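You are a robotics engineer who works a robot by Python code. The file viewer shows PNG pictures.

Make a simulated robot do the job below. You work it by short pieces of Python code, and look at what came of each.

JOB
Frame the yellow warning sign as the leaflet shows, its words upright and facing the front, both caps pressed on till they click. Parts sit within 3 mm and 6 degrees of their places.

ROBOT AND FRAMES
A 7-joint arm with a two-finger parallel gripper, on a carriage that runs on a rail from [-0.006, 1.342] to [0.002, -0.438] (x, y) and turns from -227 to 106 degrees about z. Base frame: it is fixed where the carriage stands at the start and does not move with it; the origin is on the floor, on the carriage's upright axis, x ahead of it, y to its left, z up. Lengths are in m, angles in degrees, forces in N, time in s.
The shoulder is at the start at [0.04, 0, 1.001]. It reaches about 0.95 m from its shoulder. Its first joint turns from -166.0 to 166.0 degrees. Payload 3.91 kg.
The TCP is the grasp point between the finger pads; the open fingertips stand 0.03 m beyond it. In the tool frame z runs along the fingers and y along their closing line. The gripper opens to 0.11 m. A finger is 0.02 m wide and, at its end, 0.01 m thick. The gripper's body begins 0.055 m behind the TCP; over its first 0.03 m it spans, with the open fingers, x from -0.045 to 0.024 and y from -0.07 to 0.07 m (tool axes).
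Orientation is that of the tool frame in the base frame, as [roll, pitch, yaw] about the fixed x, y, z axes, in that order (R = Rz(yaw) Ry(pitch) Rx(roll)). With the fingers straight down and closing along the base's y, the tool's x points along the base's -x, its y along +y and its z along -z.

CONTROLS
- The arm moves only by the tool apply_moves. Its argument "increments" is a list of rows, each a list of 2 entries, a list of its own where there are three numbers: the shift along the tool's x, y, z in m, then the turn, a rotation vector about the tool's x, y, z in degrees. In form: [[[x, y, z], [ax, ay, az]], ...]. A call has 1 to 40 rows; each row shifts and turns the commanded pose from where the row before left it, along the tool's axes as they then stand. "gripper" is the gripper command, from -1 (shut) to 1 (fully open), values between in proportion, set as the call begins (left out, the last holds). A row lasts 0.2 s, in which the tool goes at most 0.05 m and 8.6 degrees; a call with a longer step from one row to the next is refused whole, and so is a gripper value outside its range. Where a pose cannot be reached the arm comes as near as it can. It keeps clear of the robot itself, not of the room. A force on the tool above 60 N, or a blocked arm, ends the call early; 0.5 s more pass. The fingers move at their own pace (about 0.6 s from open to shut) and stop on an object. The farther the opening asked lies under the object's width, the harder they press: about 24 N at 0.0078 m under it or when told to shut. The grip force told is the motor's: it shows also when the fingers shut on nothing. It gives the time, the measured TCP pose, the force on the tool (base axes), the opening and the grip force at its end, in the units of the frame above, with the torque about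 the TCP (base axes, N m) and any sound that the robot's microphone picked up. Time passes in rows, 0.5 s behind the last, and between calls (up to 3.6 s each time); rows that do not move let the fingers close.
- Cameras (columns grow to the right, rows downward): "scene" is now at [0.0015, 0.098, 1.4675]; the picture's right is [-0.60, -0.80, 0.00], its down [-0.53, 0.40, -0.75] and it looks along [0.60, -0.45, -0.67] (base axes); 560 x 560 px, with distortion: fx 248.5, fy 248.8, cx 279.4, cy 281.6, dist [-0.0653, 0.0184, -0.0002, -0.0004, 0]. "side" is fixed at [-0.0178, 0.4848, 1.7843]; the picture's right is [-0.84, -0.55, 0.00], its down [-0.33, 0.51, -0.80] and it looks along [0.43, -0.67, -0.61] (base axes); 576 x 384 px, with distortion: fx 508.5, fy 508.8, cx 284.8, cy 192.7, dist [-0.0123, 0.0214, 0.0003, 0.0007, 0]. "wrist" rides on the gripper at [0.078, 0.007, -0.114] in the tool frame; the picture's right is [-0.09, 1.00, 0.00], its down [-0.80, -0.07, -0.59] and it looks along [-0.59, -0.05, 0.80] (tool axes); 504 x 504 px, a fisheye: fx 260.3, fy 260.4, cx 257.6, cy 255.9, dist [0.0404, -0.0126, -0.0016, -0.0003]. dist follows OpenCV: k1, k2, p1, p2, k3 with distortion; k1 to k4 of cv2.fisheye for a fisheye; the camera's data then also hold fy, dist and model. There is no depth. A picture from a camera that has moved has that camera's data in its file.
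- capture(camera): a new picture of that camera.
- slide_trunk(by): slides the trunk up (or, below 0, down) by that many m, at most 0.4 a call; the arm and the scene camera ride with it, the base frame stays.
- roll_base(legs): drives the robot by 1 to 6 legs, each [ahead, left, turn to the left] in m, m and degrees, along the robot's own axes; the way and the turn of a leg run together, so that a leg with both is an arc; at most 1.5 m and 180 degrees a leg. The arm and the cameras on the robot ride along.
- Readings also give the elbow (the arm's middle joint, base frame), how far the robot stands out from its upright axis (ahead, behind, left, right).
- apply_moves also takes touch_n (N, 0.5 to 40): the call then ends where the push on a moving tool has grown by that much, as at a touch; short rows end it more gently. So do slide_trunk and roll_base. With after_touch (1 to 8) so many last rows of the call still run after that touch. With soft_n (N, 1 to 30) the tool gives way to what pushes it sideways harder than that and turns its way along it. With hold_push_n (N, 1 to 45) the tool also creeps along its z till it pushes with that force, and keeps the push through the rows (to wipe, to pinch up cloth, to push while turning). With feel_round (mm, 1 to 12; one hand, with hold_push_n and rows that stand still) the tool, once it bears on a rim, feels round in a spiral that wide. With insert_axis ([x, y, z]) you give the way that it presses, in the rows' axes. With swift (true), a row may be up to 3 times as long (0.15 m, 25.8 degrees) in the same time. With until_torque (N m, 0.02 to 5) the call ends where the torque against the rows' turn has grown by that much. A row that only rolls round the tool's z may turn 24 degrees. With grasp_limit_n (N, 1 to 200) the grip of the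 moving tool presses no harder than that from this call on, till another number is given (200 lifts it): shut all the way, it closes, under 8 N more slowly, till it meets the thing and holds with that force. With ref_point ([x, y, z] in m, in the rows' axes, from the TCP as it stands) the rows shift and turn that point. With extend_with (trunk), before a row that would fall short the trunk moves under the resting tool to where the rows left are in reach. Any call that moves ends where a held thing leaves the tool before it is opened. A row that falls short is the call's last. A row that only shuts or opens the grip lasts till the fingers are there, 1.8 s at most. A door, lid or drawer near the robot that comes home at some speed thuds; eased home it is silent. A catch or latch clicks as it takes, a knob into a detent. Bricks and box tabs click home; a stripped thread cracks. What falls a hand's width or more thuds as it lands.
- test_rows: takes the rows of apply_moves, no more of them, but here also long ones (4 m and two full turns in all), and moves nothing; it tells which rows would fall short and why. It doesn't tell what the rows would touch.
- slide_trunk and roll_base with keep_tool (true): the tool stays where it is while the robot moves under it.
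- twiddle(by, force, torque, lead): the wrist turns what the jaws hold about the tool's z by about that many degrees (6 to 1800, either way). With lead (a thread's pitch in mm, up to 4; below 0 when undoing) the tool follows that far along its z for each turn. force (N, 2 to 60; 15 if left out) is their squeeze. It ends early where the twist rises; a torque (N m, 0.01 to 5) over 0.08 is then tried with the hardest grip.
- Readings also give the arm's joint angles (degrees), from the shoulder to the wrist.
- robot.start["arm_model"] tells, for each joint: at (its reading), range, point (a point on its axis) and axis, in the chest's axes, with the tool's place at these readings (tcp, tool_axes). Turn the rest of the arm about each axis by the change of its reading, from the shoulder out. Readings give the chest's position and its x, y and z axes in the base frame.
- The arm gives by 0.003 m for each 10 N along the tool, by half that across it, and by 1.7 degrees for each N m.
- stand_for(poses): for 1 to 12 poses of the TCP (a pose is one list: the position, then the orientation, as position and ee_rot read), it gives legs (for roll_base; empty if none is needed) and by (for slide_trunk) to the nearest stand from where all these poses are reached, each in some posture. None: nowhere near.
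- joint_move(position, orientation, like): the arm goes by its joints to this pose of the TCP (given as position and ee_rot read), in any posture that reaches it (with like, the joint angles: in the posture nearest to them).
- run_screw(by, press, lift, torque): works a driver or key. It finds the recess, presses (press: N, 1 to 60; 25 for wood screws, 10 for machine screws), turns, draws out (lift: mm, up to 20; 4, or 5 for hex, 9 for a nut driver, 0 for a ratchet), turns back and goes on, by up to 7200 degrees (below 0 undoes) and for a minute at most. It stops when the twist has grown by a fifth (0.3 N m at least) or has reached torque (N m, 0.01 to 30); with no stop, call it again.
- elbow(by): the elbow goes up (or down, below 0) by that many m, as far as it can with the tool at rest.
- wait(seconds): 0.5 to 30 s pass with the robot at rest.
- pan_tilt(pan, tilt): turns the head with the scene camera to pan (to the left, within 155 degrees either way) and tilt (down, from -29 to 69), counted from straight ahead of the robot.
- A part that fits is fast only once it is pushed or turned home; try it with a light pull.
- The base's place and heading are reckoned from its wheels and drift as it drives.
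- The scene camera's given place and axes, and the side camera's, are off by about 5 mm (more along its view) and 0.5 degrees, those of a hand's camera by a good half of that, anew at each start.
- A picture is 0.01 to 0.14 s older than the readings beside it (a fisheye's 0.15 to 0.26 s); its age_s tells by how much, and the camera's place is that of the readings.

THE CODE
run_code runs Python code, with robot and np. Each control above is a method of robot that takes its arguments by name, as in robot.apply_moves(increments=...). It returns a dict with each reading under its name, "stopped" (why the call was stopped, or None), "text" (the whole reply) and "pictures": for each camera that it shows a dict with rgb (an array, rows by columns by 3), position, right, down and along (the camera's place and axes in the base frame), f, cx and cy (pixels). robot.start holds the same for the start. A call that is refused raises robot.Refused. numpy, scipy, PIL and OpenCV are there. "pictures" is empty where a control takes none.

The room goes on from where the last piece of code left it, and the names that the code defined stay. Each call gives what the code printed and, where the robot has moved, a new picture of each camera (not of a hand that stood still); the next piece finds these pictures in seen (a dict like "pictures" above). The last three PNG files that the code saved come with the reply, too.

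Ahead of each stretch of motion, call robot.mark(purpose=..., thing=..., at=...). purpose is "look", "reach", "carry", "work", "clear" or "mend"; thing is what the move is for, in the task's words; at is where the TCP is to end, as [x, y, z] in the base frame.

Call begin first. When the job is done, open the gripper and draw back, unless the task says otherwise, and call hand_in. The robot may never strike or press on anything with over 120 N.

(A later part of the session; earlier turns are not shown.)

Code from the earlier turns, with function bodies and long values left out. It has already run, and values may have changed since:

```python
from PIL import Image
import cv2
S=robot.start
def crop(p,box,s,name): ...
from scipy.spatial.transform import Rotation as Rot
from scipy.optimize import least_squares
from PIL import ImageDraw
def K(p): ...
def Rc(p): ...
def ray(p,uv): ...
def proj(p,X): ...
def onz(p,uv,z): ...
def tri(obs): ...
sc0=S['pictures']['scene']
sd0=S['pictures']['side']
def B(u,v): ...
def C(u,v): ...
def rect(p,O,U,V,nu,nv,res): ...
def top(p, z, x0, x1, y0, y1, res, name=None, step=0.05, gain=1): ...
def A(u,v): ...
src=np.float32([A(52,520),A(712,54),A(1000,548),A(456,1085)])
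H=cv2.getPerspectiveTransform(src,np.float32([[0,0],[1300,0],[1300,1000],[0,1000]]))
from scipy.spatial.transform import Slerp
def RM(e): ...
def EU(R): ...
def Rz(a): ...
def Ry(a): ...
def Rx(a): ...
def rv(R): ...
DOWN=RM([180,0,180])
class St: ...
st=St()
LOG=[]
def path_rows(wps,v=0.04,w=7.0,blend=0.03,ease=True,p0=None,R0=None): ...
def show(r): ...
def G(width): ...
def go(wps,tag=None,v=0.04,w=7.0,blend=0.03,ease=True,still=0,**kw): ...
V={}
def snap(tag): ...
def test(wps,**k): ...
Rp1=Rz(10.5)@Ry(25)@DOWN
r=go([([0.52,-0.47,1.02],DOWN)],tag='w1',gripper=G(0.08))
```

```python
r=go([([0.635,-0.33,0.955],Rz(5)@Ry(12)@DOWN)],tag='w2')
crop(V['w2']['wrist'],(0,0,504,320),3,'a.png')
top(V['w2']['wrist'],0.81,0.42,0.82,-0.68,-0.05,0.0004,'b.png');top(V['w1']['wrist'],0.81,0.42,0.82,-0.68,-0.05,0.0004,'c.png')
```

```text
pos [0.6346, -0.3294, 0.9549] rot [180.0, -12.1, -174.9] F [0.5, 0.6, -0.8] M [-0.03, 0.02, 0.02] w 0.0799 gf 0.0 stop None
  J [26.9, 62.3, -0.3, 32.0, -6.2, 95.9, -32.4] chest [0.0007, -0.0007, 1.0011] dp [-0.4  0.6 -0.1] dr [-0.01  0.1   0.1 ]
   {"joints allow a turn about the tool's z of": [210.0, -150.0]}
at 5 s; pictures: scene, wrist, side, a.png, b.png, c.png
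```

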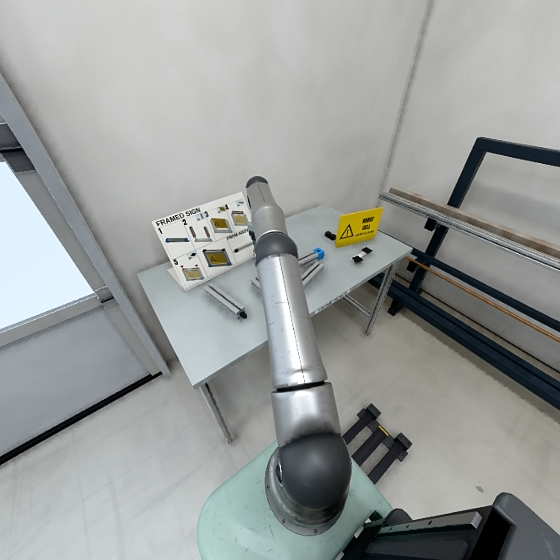

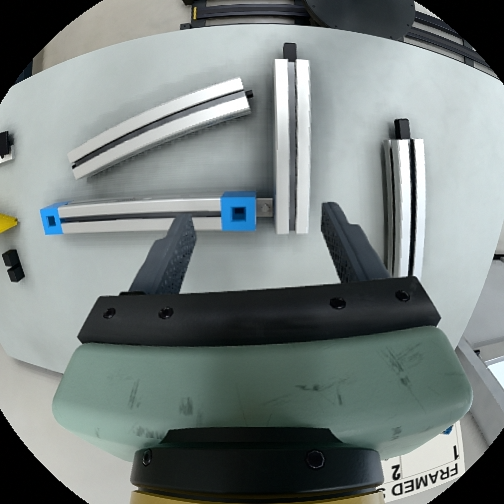

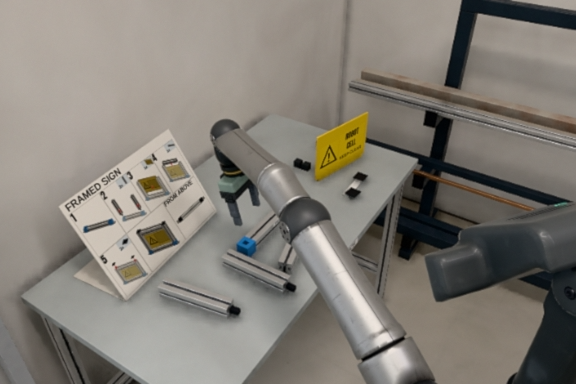

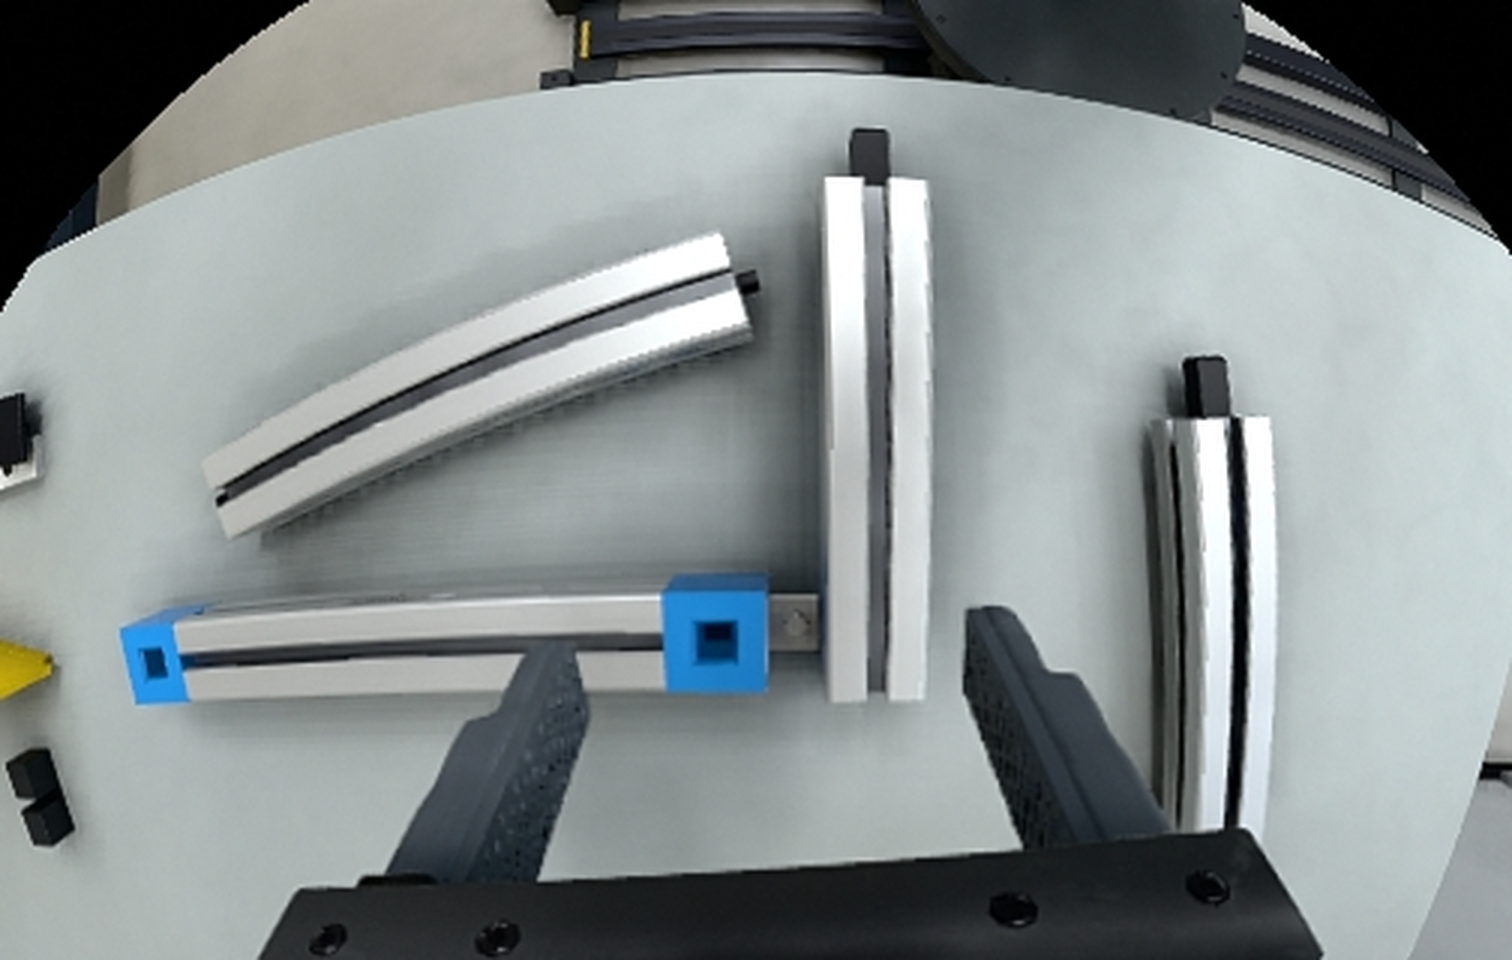

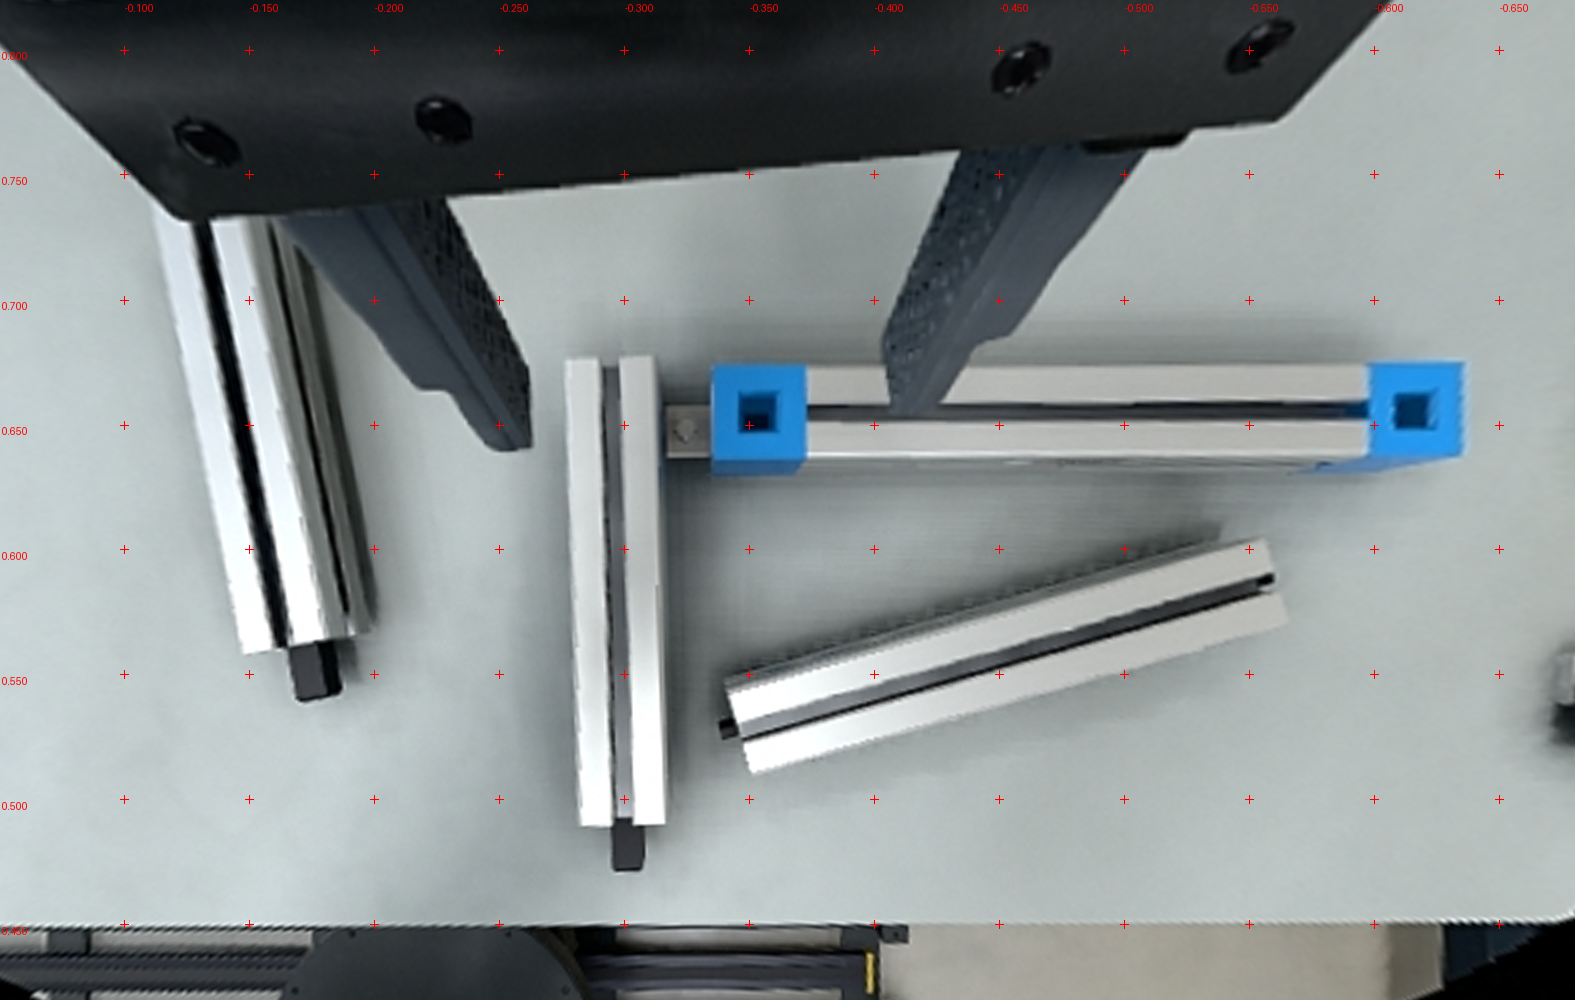

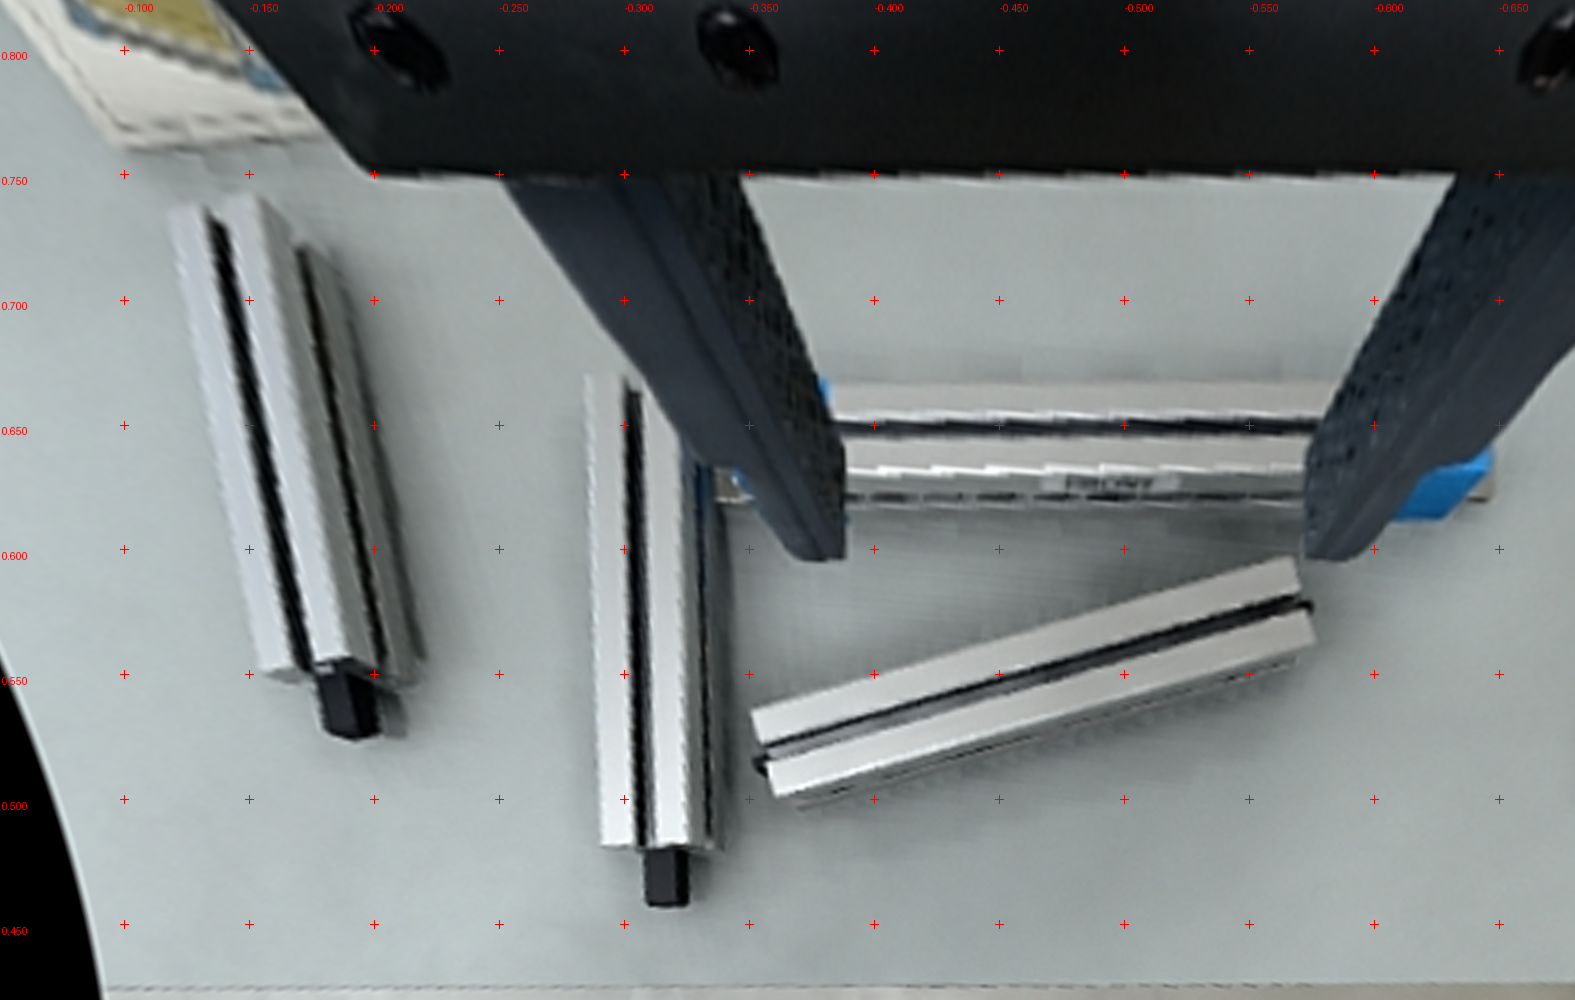

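```python
def T(tag,u,v,z=0.81,x1=0.82,y1=-0.05,res=0.0004):
    p=V[tag]['wrist']; return (p,proj(p,[x1-v*res,y1-u*res,z]))
c={'p2_a':((581,826),(601,846)),'p2_b':((666,824),(686,846)),'p2_c':((565,360),(585,375)),'p1_a':((243,654),(261,670)),'p1_b':((329,639),(346,657)),
't_a':((728,692),(751,711)),'t_b':((752,773),(776,797)),'t_c':((1264,538),(1291,556)),'t_d':((1289,622),(1316,641))}
X={}
for k,(a,b) in c.items():
    X[k],e=tri([T('w2',*a),T('w1',*b)]); print(k,X[k],e)
for a,b in (('p2_a','p2_b'),('p2_a','p2_c'),('p1_a','p1_b'),('t_a','t_b'),('t_a','t_c'),('t_b','t_d')): print(a,b,np.linalg.norm(X[a]-X[b]))
for z in (0.785,0.79,0.795):
    print(z,onz(*T('w2',758,412),z),onz(*T('w2',1415,410),z),onz(*T('w2',712,365),z),onz(*T('w2',807,459),z))
print(tri([T('w2',758,412),(sd0,B(530,712)),(sc0,C(652,468))]),tri([T('w2',1415,410),(sd0,B(787,463)),(sc0,C(893,353))]))
for t in ('w1','w2'):
    p=V[t]['wrist']; print(V[t]['R'].T@(p['position']-V[t]['p']), Rc(p)@V[t]['R'])
```

```text
p2_a [ 0.4837 -0.2797  0.7909] [array([-0.4,  0.3]), array([ 0.3, -0.2])]
p2_b [ 0.484  -0.3157  0.7901] [array([-0.1,  0.1]), array([ 0.1, -0.1])]
p2_c [ 0.6833 -0.2728  0.7905] [array([-0.4,  0.4]), array([ 0.3, -0.3])]
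p1_a [ 0.5575 -0.1369  0.7929] [array([-0.7,  0.3]), array([ 0.5, -0.1])]
p1_b [ 0.5636 -0.1722  0.7916] [array([-0.3,  0.2]), array([ 0.3, -0.1])]
t_a [ 0.541  -0.3428  0.7898] [array([-0.5,  0.5]), array([ 0.4, -0.3])]
t_b [ 0.5052 -0.3529  0.7872] [array([-0.2,  0.2]), array([ 0.1, -0.1])]
t_c [ 0.6069 -0.5725  0.7901] [array([-0.2,  0.2]), array([ 0.1, -0.2])]
t_d [ 0.5708 -0.5831  0.7902] [array([-0.1,  0.2]), array([ 0.1, -0.2])]
p2_a p2_b 0.03603632870086262
p2_a p2_c 0.19977299662112052
p1_a p1_b 0.03586401074266164
t_a t_b 0.03727202072956755
t_a t_c 0.2389977210657108
t_b t_d 0.23933549805018373
0.785 [ 0.662  -0.3555  0.785 ] [ 0.6629 -0.6423  0.785 ] [ 0.6826 -0.3355  0.785 ] [ 0.6415 -0.3769  0.785 ]
0.79 [ 0.6607 -0.3551  0.79  ] [ 0.6615 -0.6371  0.79  ] [ 0.6809 -0.3353  0.79  ] [ 0.6405 -0.3761  0.79  ]
0.795 [ 0.6593 -0.3546  0.795 ] [ 0.6602 -0.6318  0.795 ] [ 0.6791 -0.3352  0.795 ] [ 0.6395 -0.3753  0.795 ]
(array([ 0.661 , -0.3522,  0.7958]), [array([2. , 1.6]), array([ 0. , -1.3]), array([0.5, 0.9])]) (array([ 0.6571, -0.622 ,  0.8037]), [array([ 0.2, -0.5]), array([-0.1, -1.1]), array([-0.1,  0.6])])
[ 0.0777  0.0056 -0.1141] [[-0.0874  0.9962 -0.0013]
 [-0.8001 -0.0709 -0.5956]
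 [-0.5934 -0.051   0.8033]]
[ 0.0798  0.0067 -0.1147] [[-0.0871  0.9962 -0.0002]
 [-0.7999 -0.0701 -0.596 ]
 [-0.5938 -0.0518  0.803 ]]
at 5 s; pictures: none, as the robot has not moved
```

```python
r=robot.capture(camera='wrist'); print(r['text'], r.keys())
def snap(tag):
    d={}
    for c in ('wrist','scene','side'):
        r=robot.capture(camera=c); d[c]=r['pictures'][c]
    src=r if 'position' in r else st.last
    d['p']=np.array(src['position'],float); d['R']=RM(src['ee_rot']); d['cp']=st.p.copy(); d['cR']=st.R.copy(); V[tag]=d
g1=np.array([0.662,-0.1357,0.789])
r=go([(g1-0.075*Rp1[:,2],Rp1)],tag='w3',gripper=G(0.07))
crop(V['w3']['wrist'],(0,0,504,320),3,'a.png')
top(V['w3']['wrist'],0.79,0.42,0.82,-0.68,-0.05,0.0004,'b.png')
for t in ('w3',):
    p=V[t]['wrist']; print(V[t]['p'],V[t]['R'].T@(p['position']-V[t]['p']), Rc(p)@V[t]['R'])
for t in V:
    p=V[t]['wrist']; print(V[t]['cR'].T@(p['position']-V[t]['cp']))
```

```text
taken dict_keys(['stopped', 'text', 'taken', 'pictures'])
pos [0.6883, -0.1342, 0.8603] rot [179.7, -24.6, -169.6] F [0.6, 0.0, 0.4] M [0.01, 0.03, -0.05] w 0.0701 gf 0.0 stop None
  J [9.2, 81.8, -1.6, 9.5, -7.0, 111.8, -21.4] chest [0.0011, -0.0007, 1.0008] dp [-4.9 -4.3  3.3] dr [ 0.34 -0.34 -0.23]
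   {'out of reach, approached as far as the arm can': 'row 8 (row 8: the arm is stretched; short by 0.007 m and 0.0 degrees)', "joints allow a turn about the tool's z of": [190.0, -150.0]}
[ 0.6883 -0.1342  0.8603] [ 0.0787  0.0056 -0.1134] [[-0.089   0.996   0.0019]
 [-0.8004 -0.0704 -0.5953]
 [-0.5928 -0.0544  0.8035]]
[ 0.0782  0.0067 -0.1126]
[ 0.08    0.0073 -0.1147]
[ 0.0859  0.0017 -0.1136]
at 7 s; pictures: scene, wrist, side, a.png, b.png
```

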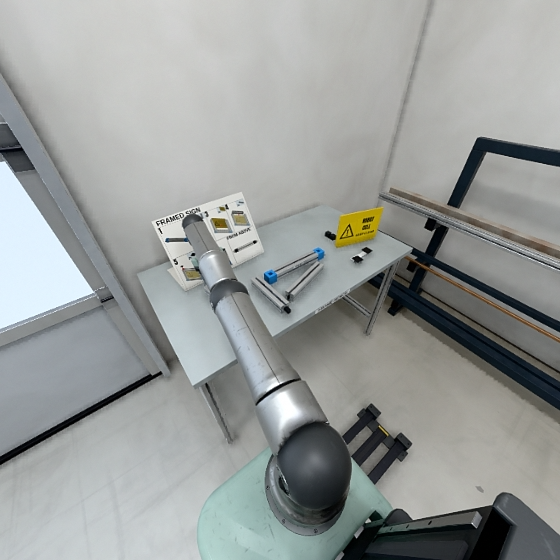

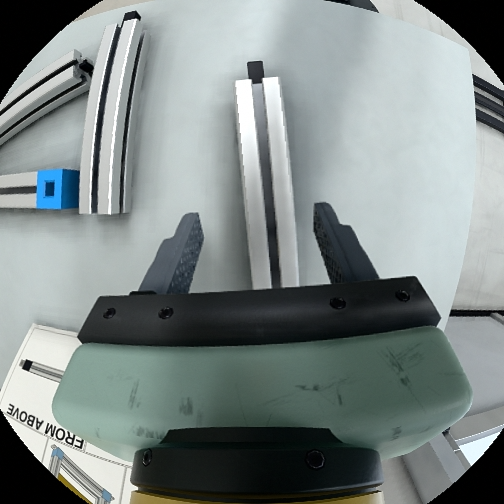

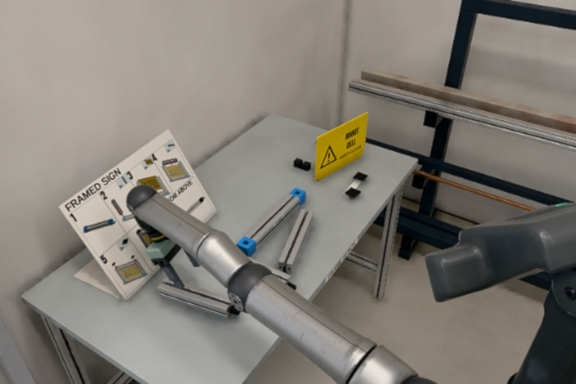

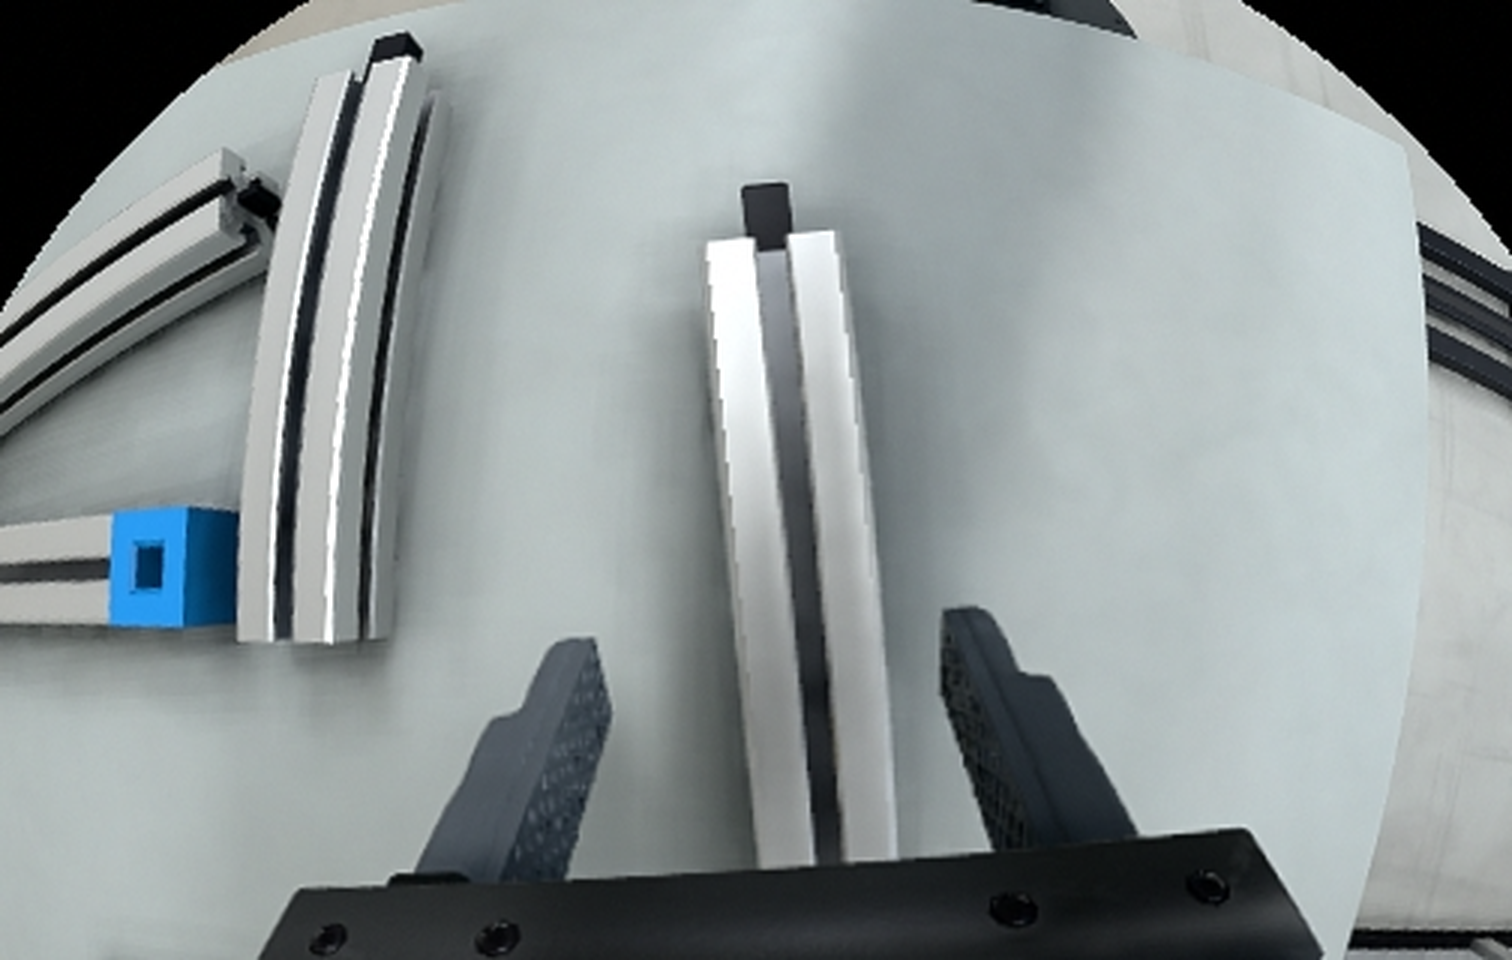

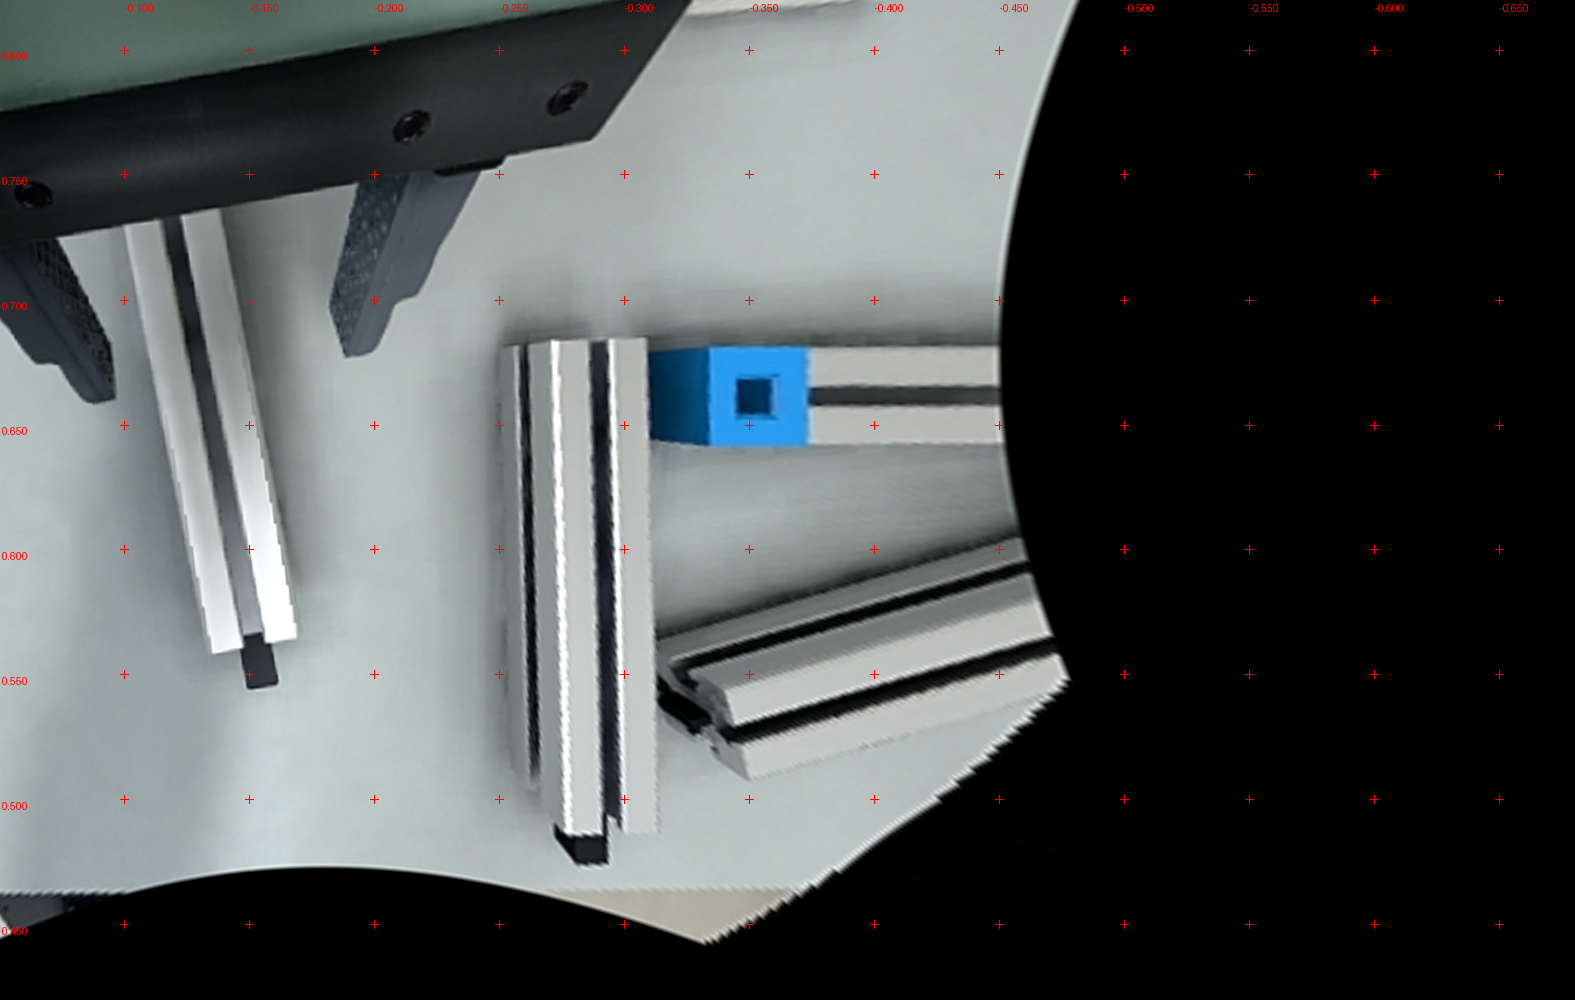

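```python
def zoom(p,c,h=20,s=12,pts=None,gain=1,gamma=1):
    u0,v0=int(round(c[0]))-h,int(round(c[1]))-h
    a=np.clip((p['rgb']/255.*gain),0,1)**gamma*255
    im=Image.fromarray(a.astype(np.uint8)).crop((u0,v0,u0+2*h,v0+2*h)).resize((2*h*s,2*h*s),Image.BICUBIC); d=ImageDraw.Draw(im)
    stp=5 if h<=25 else 10
    for u in range(u0,u0+2*h):
        if u%stp==0:
            d.text(((u-u0+.5)*s-8,0),str(u),fill=(255,0,0))
            for v in range(v0,v0+2*h):
                if v%stp==0: x,y=(u-u0+.5)*s,(v-v0+.5)*s; d.rectangle([x-1,y-1,x,y],fill=(255,0,0))
    for v in range(v0,v0+2*h):
        if v%stp==0: d.text((0,(v-v0+.5)*s-5),str(v),fill=(255,0,0))
    if pts is not None:
        for u,v in pts:
            x,y=(u-u0+.5)*s,(v-v0+.5)*s; d.rectangle([x-1,y-1,x,y],fill=(0,255,0))
    return im
def sheet(ims,n,name):
    w=max(i.width for i in ims);h=max(i.height for i in ims)
    o=Image.new('RGB',(w*n,h*((len(ims)+n-1)//n)))
    for k,i in enumerate(ims): o.paste(i,((k%n)*w,(k//n)*h))
    o.save(name)
w0=S['pictures']['wrist']
sheet([zoom(w0,(165,225)),zoom(V['w2']['wrist'],(187,225)),zoom(V['w3']['wrist'],(195,225)),zoom(w0,(352,215)),zoom(V['w2']['wrist'],(330,215)),zoom(V['w3']['wrist'],(320,215))],3,'a.png')
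```

```text
at 7 s; pictures: a.png
```

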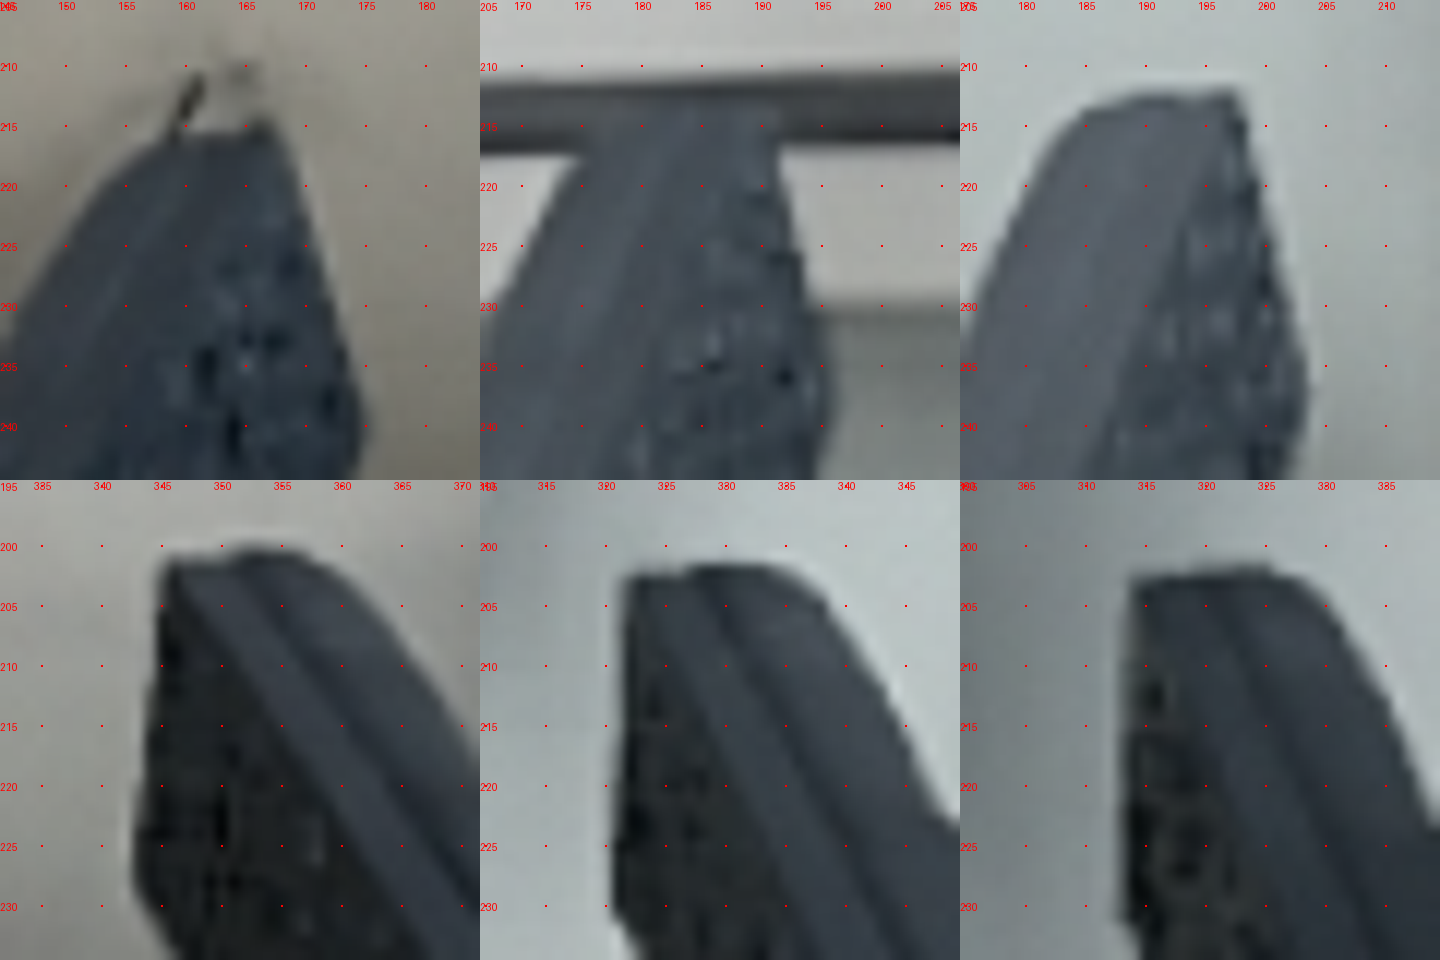

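```python
# nominal mount
V['w0']={'wrist':w0,'p':np.array(S['position']),'R':RM(S['ee_rot']),'cp':np.array(S['position']),'cR':RM(S['ee_rot'])}
tn=np.mean([V[t]['R'].T@(V[t]['wrist']['position']-V[t]['p']) for t in V],0)
Rn=Rot.from_matrix([Rc(V[t]['wrist'])@V[t]['R'] for t in V]).mean().as_matrix()
print(tn,Rn)
def mk(p,pos,Rrows):
    q=dict(p); q['position']=np.array(pos); q['right'],q['down'],q['along']=Rrows; return q
ct=mk(w0,tn,Rn)
fing=[((0.01,-0.055,0.03),(167.4,214.9)),((-0.01,-0.055,0.03),(175.4,240.5)),((0.01,0.055,0.03),(345.0,200.7)),((-0.01,0.055,0.03),(342.2,228.3)),
((0.01,-0.035,0.03),(197.7,211.9)),((-0.01,-0.035,0.03),(203.8,238.0)),((0.01,0.035,0.03),(313.2,202.5)),((-0.01,0.035,0.03),(312.5,230.8)),
((0.01,0.04,0.03),(321.3,202.2)),((-0.01,0.04,0.03),(320.2,230.3))]
for P_,uv in fing: 
    d=ray(ct,uv); print(P_,proj(ct,P_)-uv, tn+d*(0.03-tn[2])/d[2])
top(V['w3']['wrist'],0.79,0.52,0.74,-0.39,-0.09,0.0002,'a.png',step=0.02)
top(V['w2']['wrist'],0.79,0.46,0.70,-0.39,-0.11,0.0002,'b.png',step=0.02)
top(V['w2']['wrist'],0.79,0.49,0.70,-0.67,-0.33,0.00025,'c.png',step=0.02)
```

```text
[ 0.0788  0.0058 -0.1141] [[-0.0883  0.9961 -0.0002]
 [-0.8003 -0.0711 -0.5954]
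 [-0.5931 -0.0524  0.8034]]
(0.01, -0.055, 0.03) [ 4.8257 -0.4449] [ 0.0101 -0.0583  0.03  ]
(-0.01, -0.055, 0.03) [ 4.3444 -0.0402] [-0.0097 -0.0581  0.03  ]
(0.01, 0.055, 0.03) [ 1.171  -0.0072] [0.01   0.0542 0.03  ]
(-0.01, 0.055, 0.03) [ 1.3555 -0.0764] [-0.01    0.0541  0.03  ]
(0.01, -0.035, 0.03) [ 4.3697 -0.7478] [ 0.0098 -0.0379  0.03  ]
(-0.01, -0.035, 0.03) [ 4.2606 -0.0245] [-0.0097 -0.0379  0.03  ]
(0.01, 0.035, 0.03) [ 1.7502 -0.3118] [0.0099 0.0339 0.03  ]
(-0.01, 0.035, 0.03) [ 1.6348 -0.7597] [-0.0105  0.0339  0.03  ]
(0.01, 0.04, 0.03) [ 1.5957 -0.4337] [0.0098 0.039  0.03  ]
(-0.01, 0.04, 0.03) [ 1.4083 -0.7374] [-0.0105  0.0391  0.03  ]
at 7 s; pictures: a.png, b.png, c.png
```

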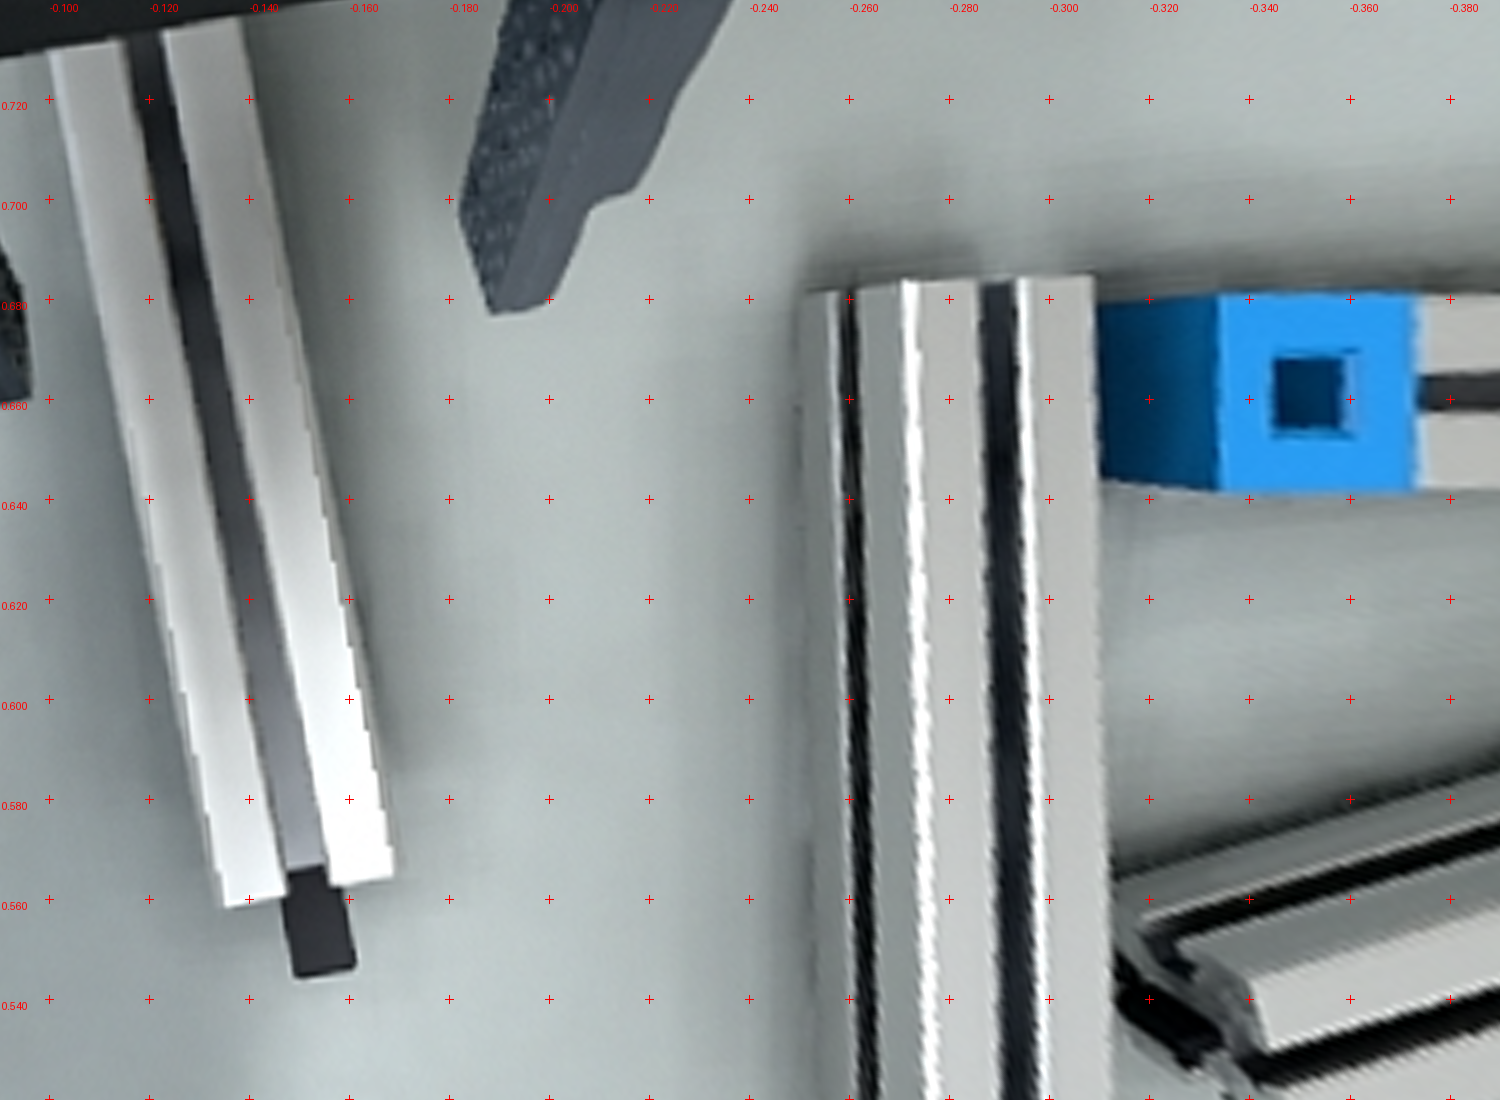

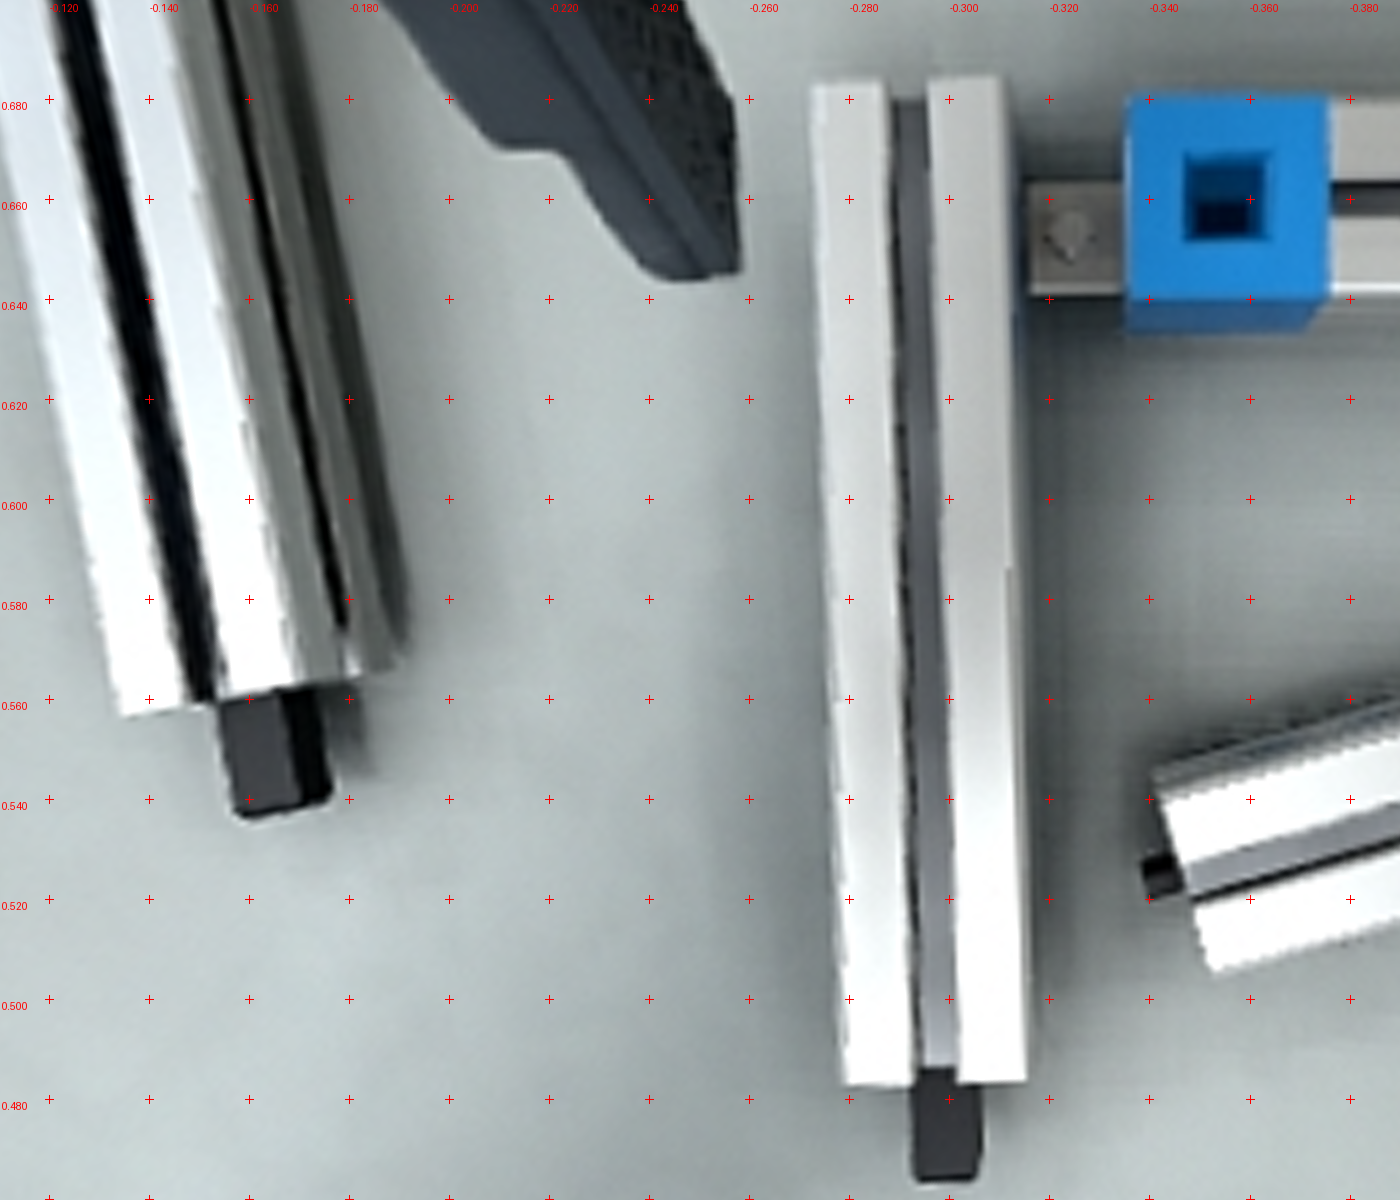

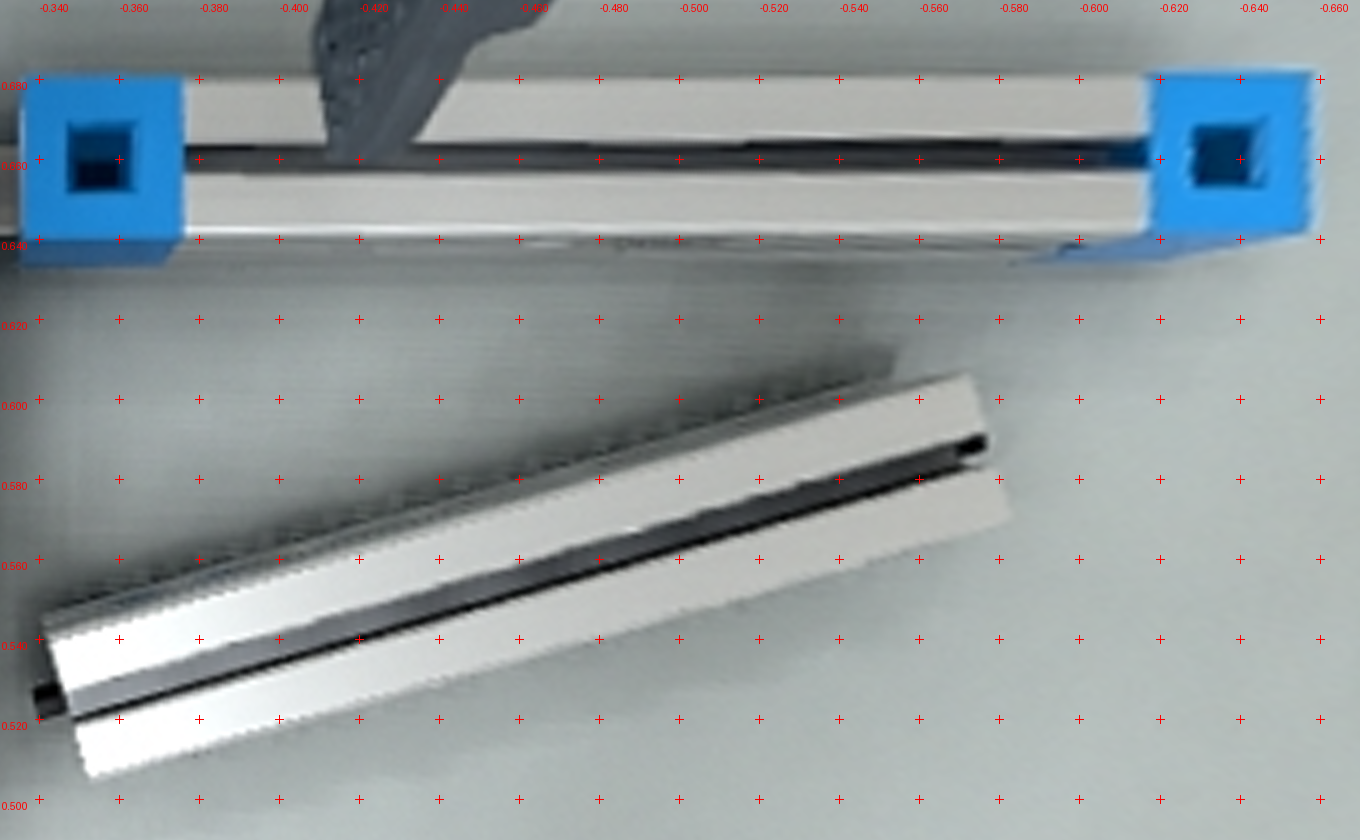

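```python
def Rv(a): return Rot.from_rotvec(a,degrees=True).as_matrix()
def toolpose(tag):
    d=V[tag];p=d['wrist']
    Rt=Rc(p).T@Rn; pt=p['position']-Rt@tn
    return (pt+d['p'])/2, Rot.from_matrix([Rt,d['R']]).mean().as_matrix()
MT=np.zeros(6)
def wcam(tag,m=None,dv=np.zeros(6)):
    m=MT if m is None else m
    pt,Rt=toolpose(tag); Rt=Rv(dv[3:])@Rt; pt=pt+dv[:3]*1e-3
    return mk(V[tag]['wrist'],pt+Rt@(tn+m[:3]*1e-3),(Rt@Rv(m[3:])@Rn.T).T)
def tcam(tag,m=None):
    m=MT if m is None else m
    return mk(V[tag]['wrist'],tn+m[:3]*1e-3,(Rv(m[3:])@Rn.T).T)
def px(tag,u,v,z,x1,y1,res): return T(tag,u+.5,v+.5,z,x1,y1,res)[1]
OB=[]
for n,uv in dict(LFL=(1219,292),LFR=(1418,293),LNR=(1418,491),LNL=(1219,491),p2f=(999,279),p1n=(309,891)).items(): OB.append(('w3',n,px('w3',*uv,.79,.74,-.09,.0002),.4))
OB.append(('w3','p1m',px('w3',144,36,.79,.74,-.09,.0002),.4))
for n,uv in dict(p2n=(613,834),tl=(739,734)).items(): OB.append(('w3',n,px('w3',*uv,.79,.82,-.05,.0004),.7))
for n,uv in dict(LFL=(1126,95),LFR=(1331,95),LNR=(1331,299),LNL=(1126,299),p2f=(906,80),p2n=(935,1083),p1n=(207,701)).items(): OB.append(('w2',n,px('w2',*uv,.79,.70,-.11,.0002),.4 if n!='p1n' else .8))
for n,uv in dict(RFL=(1147,72),RFR=(1311,71),RNR=(1311,233),RNL=(1148,234),tl=(69,710),tr=(992,446)).items(): OB.append(('w2',n,px('w2',*uv,.79,.70,-.33,.00025),.4))
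for n,uv in dict(p2n=(643.5,846),p1n=(303.5,663.5),tl=(763.5,754),tr=(1303.5,598.5),p1f=(213,202)).items(): OB.append(('w1',n,px('w1',*uv,.81,.82,-.05,.0004),.7))
def dirv(a): return np.array([np.cos(np.radians(a)),np.sin(np.radians(a)),0])
def model(q):
    z,zb,bx,by,ba,x1,y1,a1,x2,y2,a2,xt,yt,at,Lp,Lt,sp,sm=q
    M={}
    for s,sg in (('L',1),('R',-1)):
        for n,(a,b) in dict(FL=(1,1),FR=(1,-1),NR=(-1,-1),NL=(-1,1),C=(0,0)).items():
            M[s+n]=np.array([bx,by,zb])+Rz(ba)@[a*.02,sg*sp/2+b*.02,0]
    M['p1n']=np.array([x1,y1,z]);M['p1f']=M['p1n']+Lp*dirv(a1);M['p1m']=M['p1n']+sm*dirv(a1)
    M['p2n']=np.array([x2,y2,z]);M['p2f']=M['p2n']+Lp*dirv(a2)
    M['tl']=np.array([xt,yt,z])+Lt/2*dirv(at+90);M['tr']=np.array([xt,yt,z])-Lt/2*dirv(at+90)
    return M
q0=[.79,.79,.661,-.495,0,.561,-.152,10.8,.484,-.297,1.7,.556,-.463,16,.2,.239,.28,.175]
tags=['w1','w2','w3']
def res(x):
    m=x[:6];dv=x[6:24].reshape(3,6);fg=x[24:26];M=model(x[26:])
    cams={t:wcam(t,m,dv[i]) for i,t in enumerate(tags)}
    r=[(proj(cams[t],M[n])-uv)/s for t,n,uv,s in OB]
    c=tcam('w0',m)
    r+=[(proj(c,np.array(P_)+[0,np.sign(P_[1])*fg[0]*1e-3,fg[1]*1e-3])-uv)/.5 for P_,uv in fing]
    r+=[m[:3]/2.5,m[3:]/.25,dv[:,:3].ravel()/.4,dv[:,3:].ravel()/.06,fg/.8]
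    return np.concatenate(r)
o=least_squares(res,np.r_[np.zeros(26),q0],x_scale='jac'); sd=np.sqrt(np.diag(np.linalg.inv(o.jac.T@o.jac)))
print(o.cost,len(o.fun));print('mount',o.x[:6],sd[:6]);print(o.x[6:24].reshape(3,6),o.x[24:26])
for n,a,b in zip('z,zb,bx,by,ba,x1,y1,a1,x2,y2,a2,xt,yt,at,Lp,Lt,sp,sm'.split(','),o.x[26:],sd[26:]): print(n,round(a,4),round(b,4))
```

```text
13.691281610568339 100
mount [-0.8573  1.8782  1.1777  0.0175  0.1153 -0.0832] [0.6584 0.3959 1.0723 0.1206 0.1555 0.1015]
[[-0.0498  0.0699  0.0321  0.008   0.0039  0.0104]
 [ 0.1897  0.1043 -0.4007  0.019  -0.0091  0.0147]
 [-0.1398 -0.1743  0.3687 -0.0358  0.0116 -0.0262]] [0.653  0.0924]
z 0.7872 0.0012
zb 0.7871 0.0013
bx 0.6619 0.0008
by -0.4951 0.0009
ba 0.3037 0.1338
x1 0.5601 0.0007
y1 -0.1501 0.0005
a1 10.9643 0.1826
x2 0.4834 0.0008
y2 -0.2955 0.0006
a2 1.7375 0.1798
xt 0.5561 0.0008
yt -0.4616 0.0008
at 15.9919 0.1845
Lp 0.2007 0.0006
Lt 0.2401 0.0009
sp 0.2821 0.001
sm 0.1759 0.0007
at 7 s; pictures: none, as the robot has not moved
```

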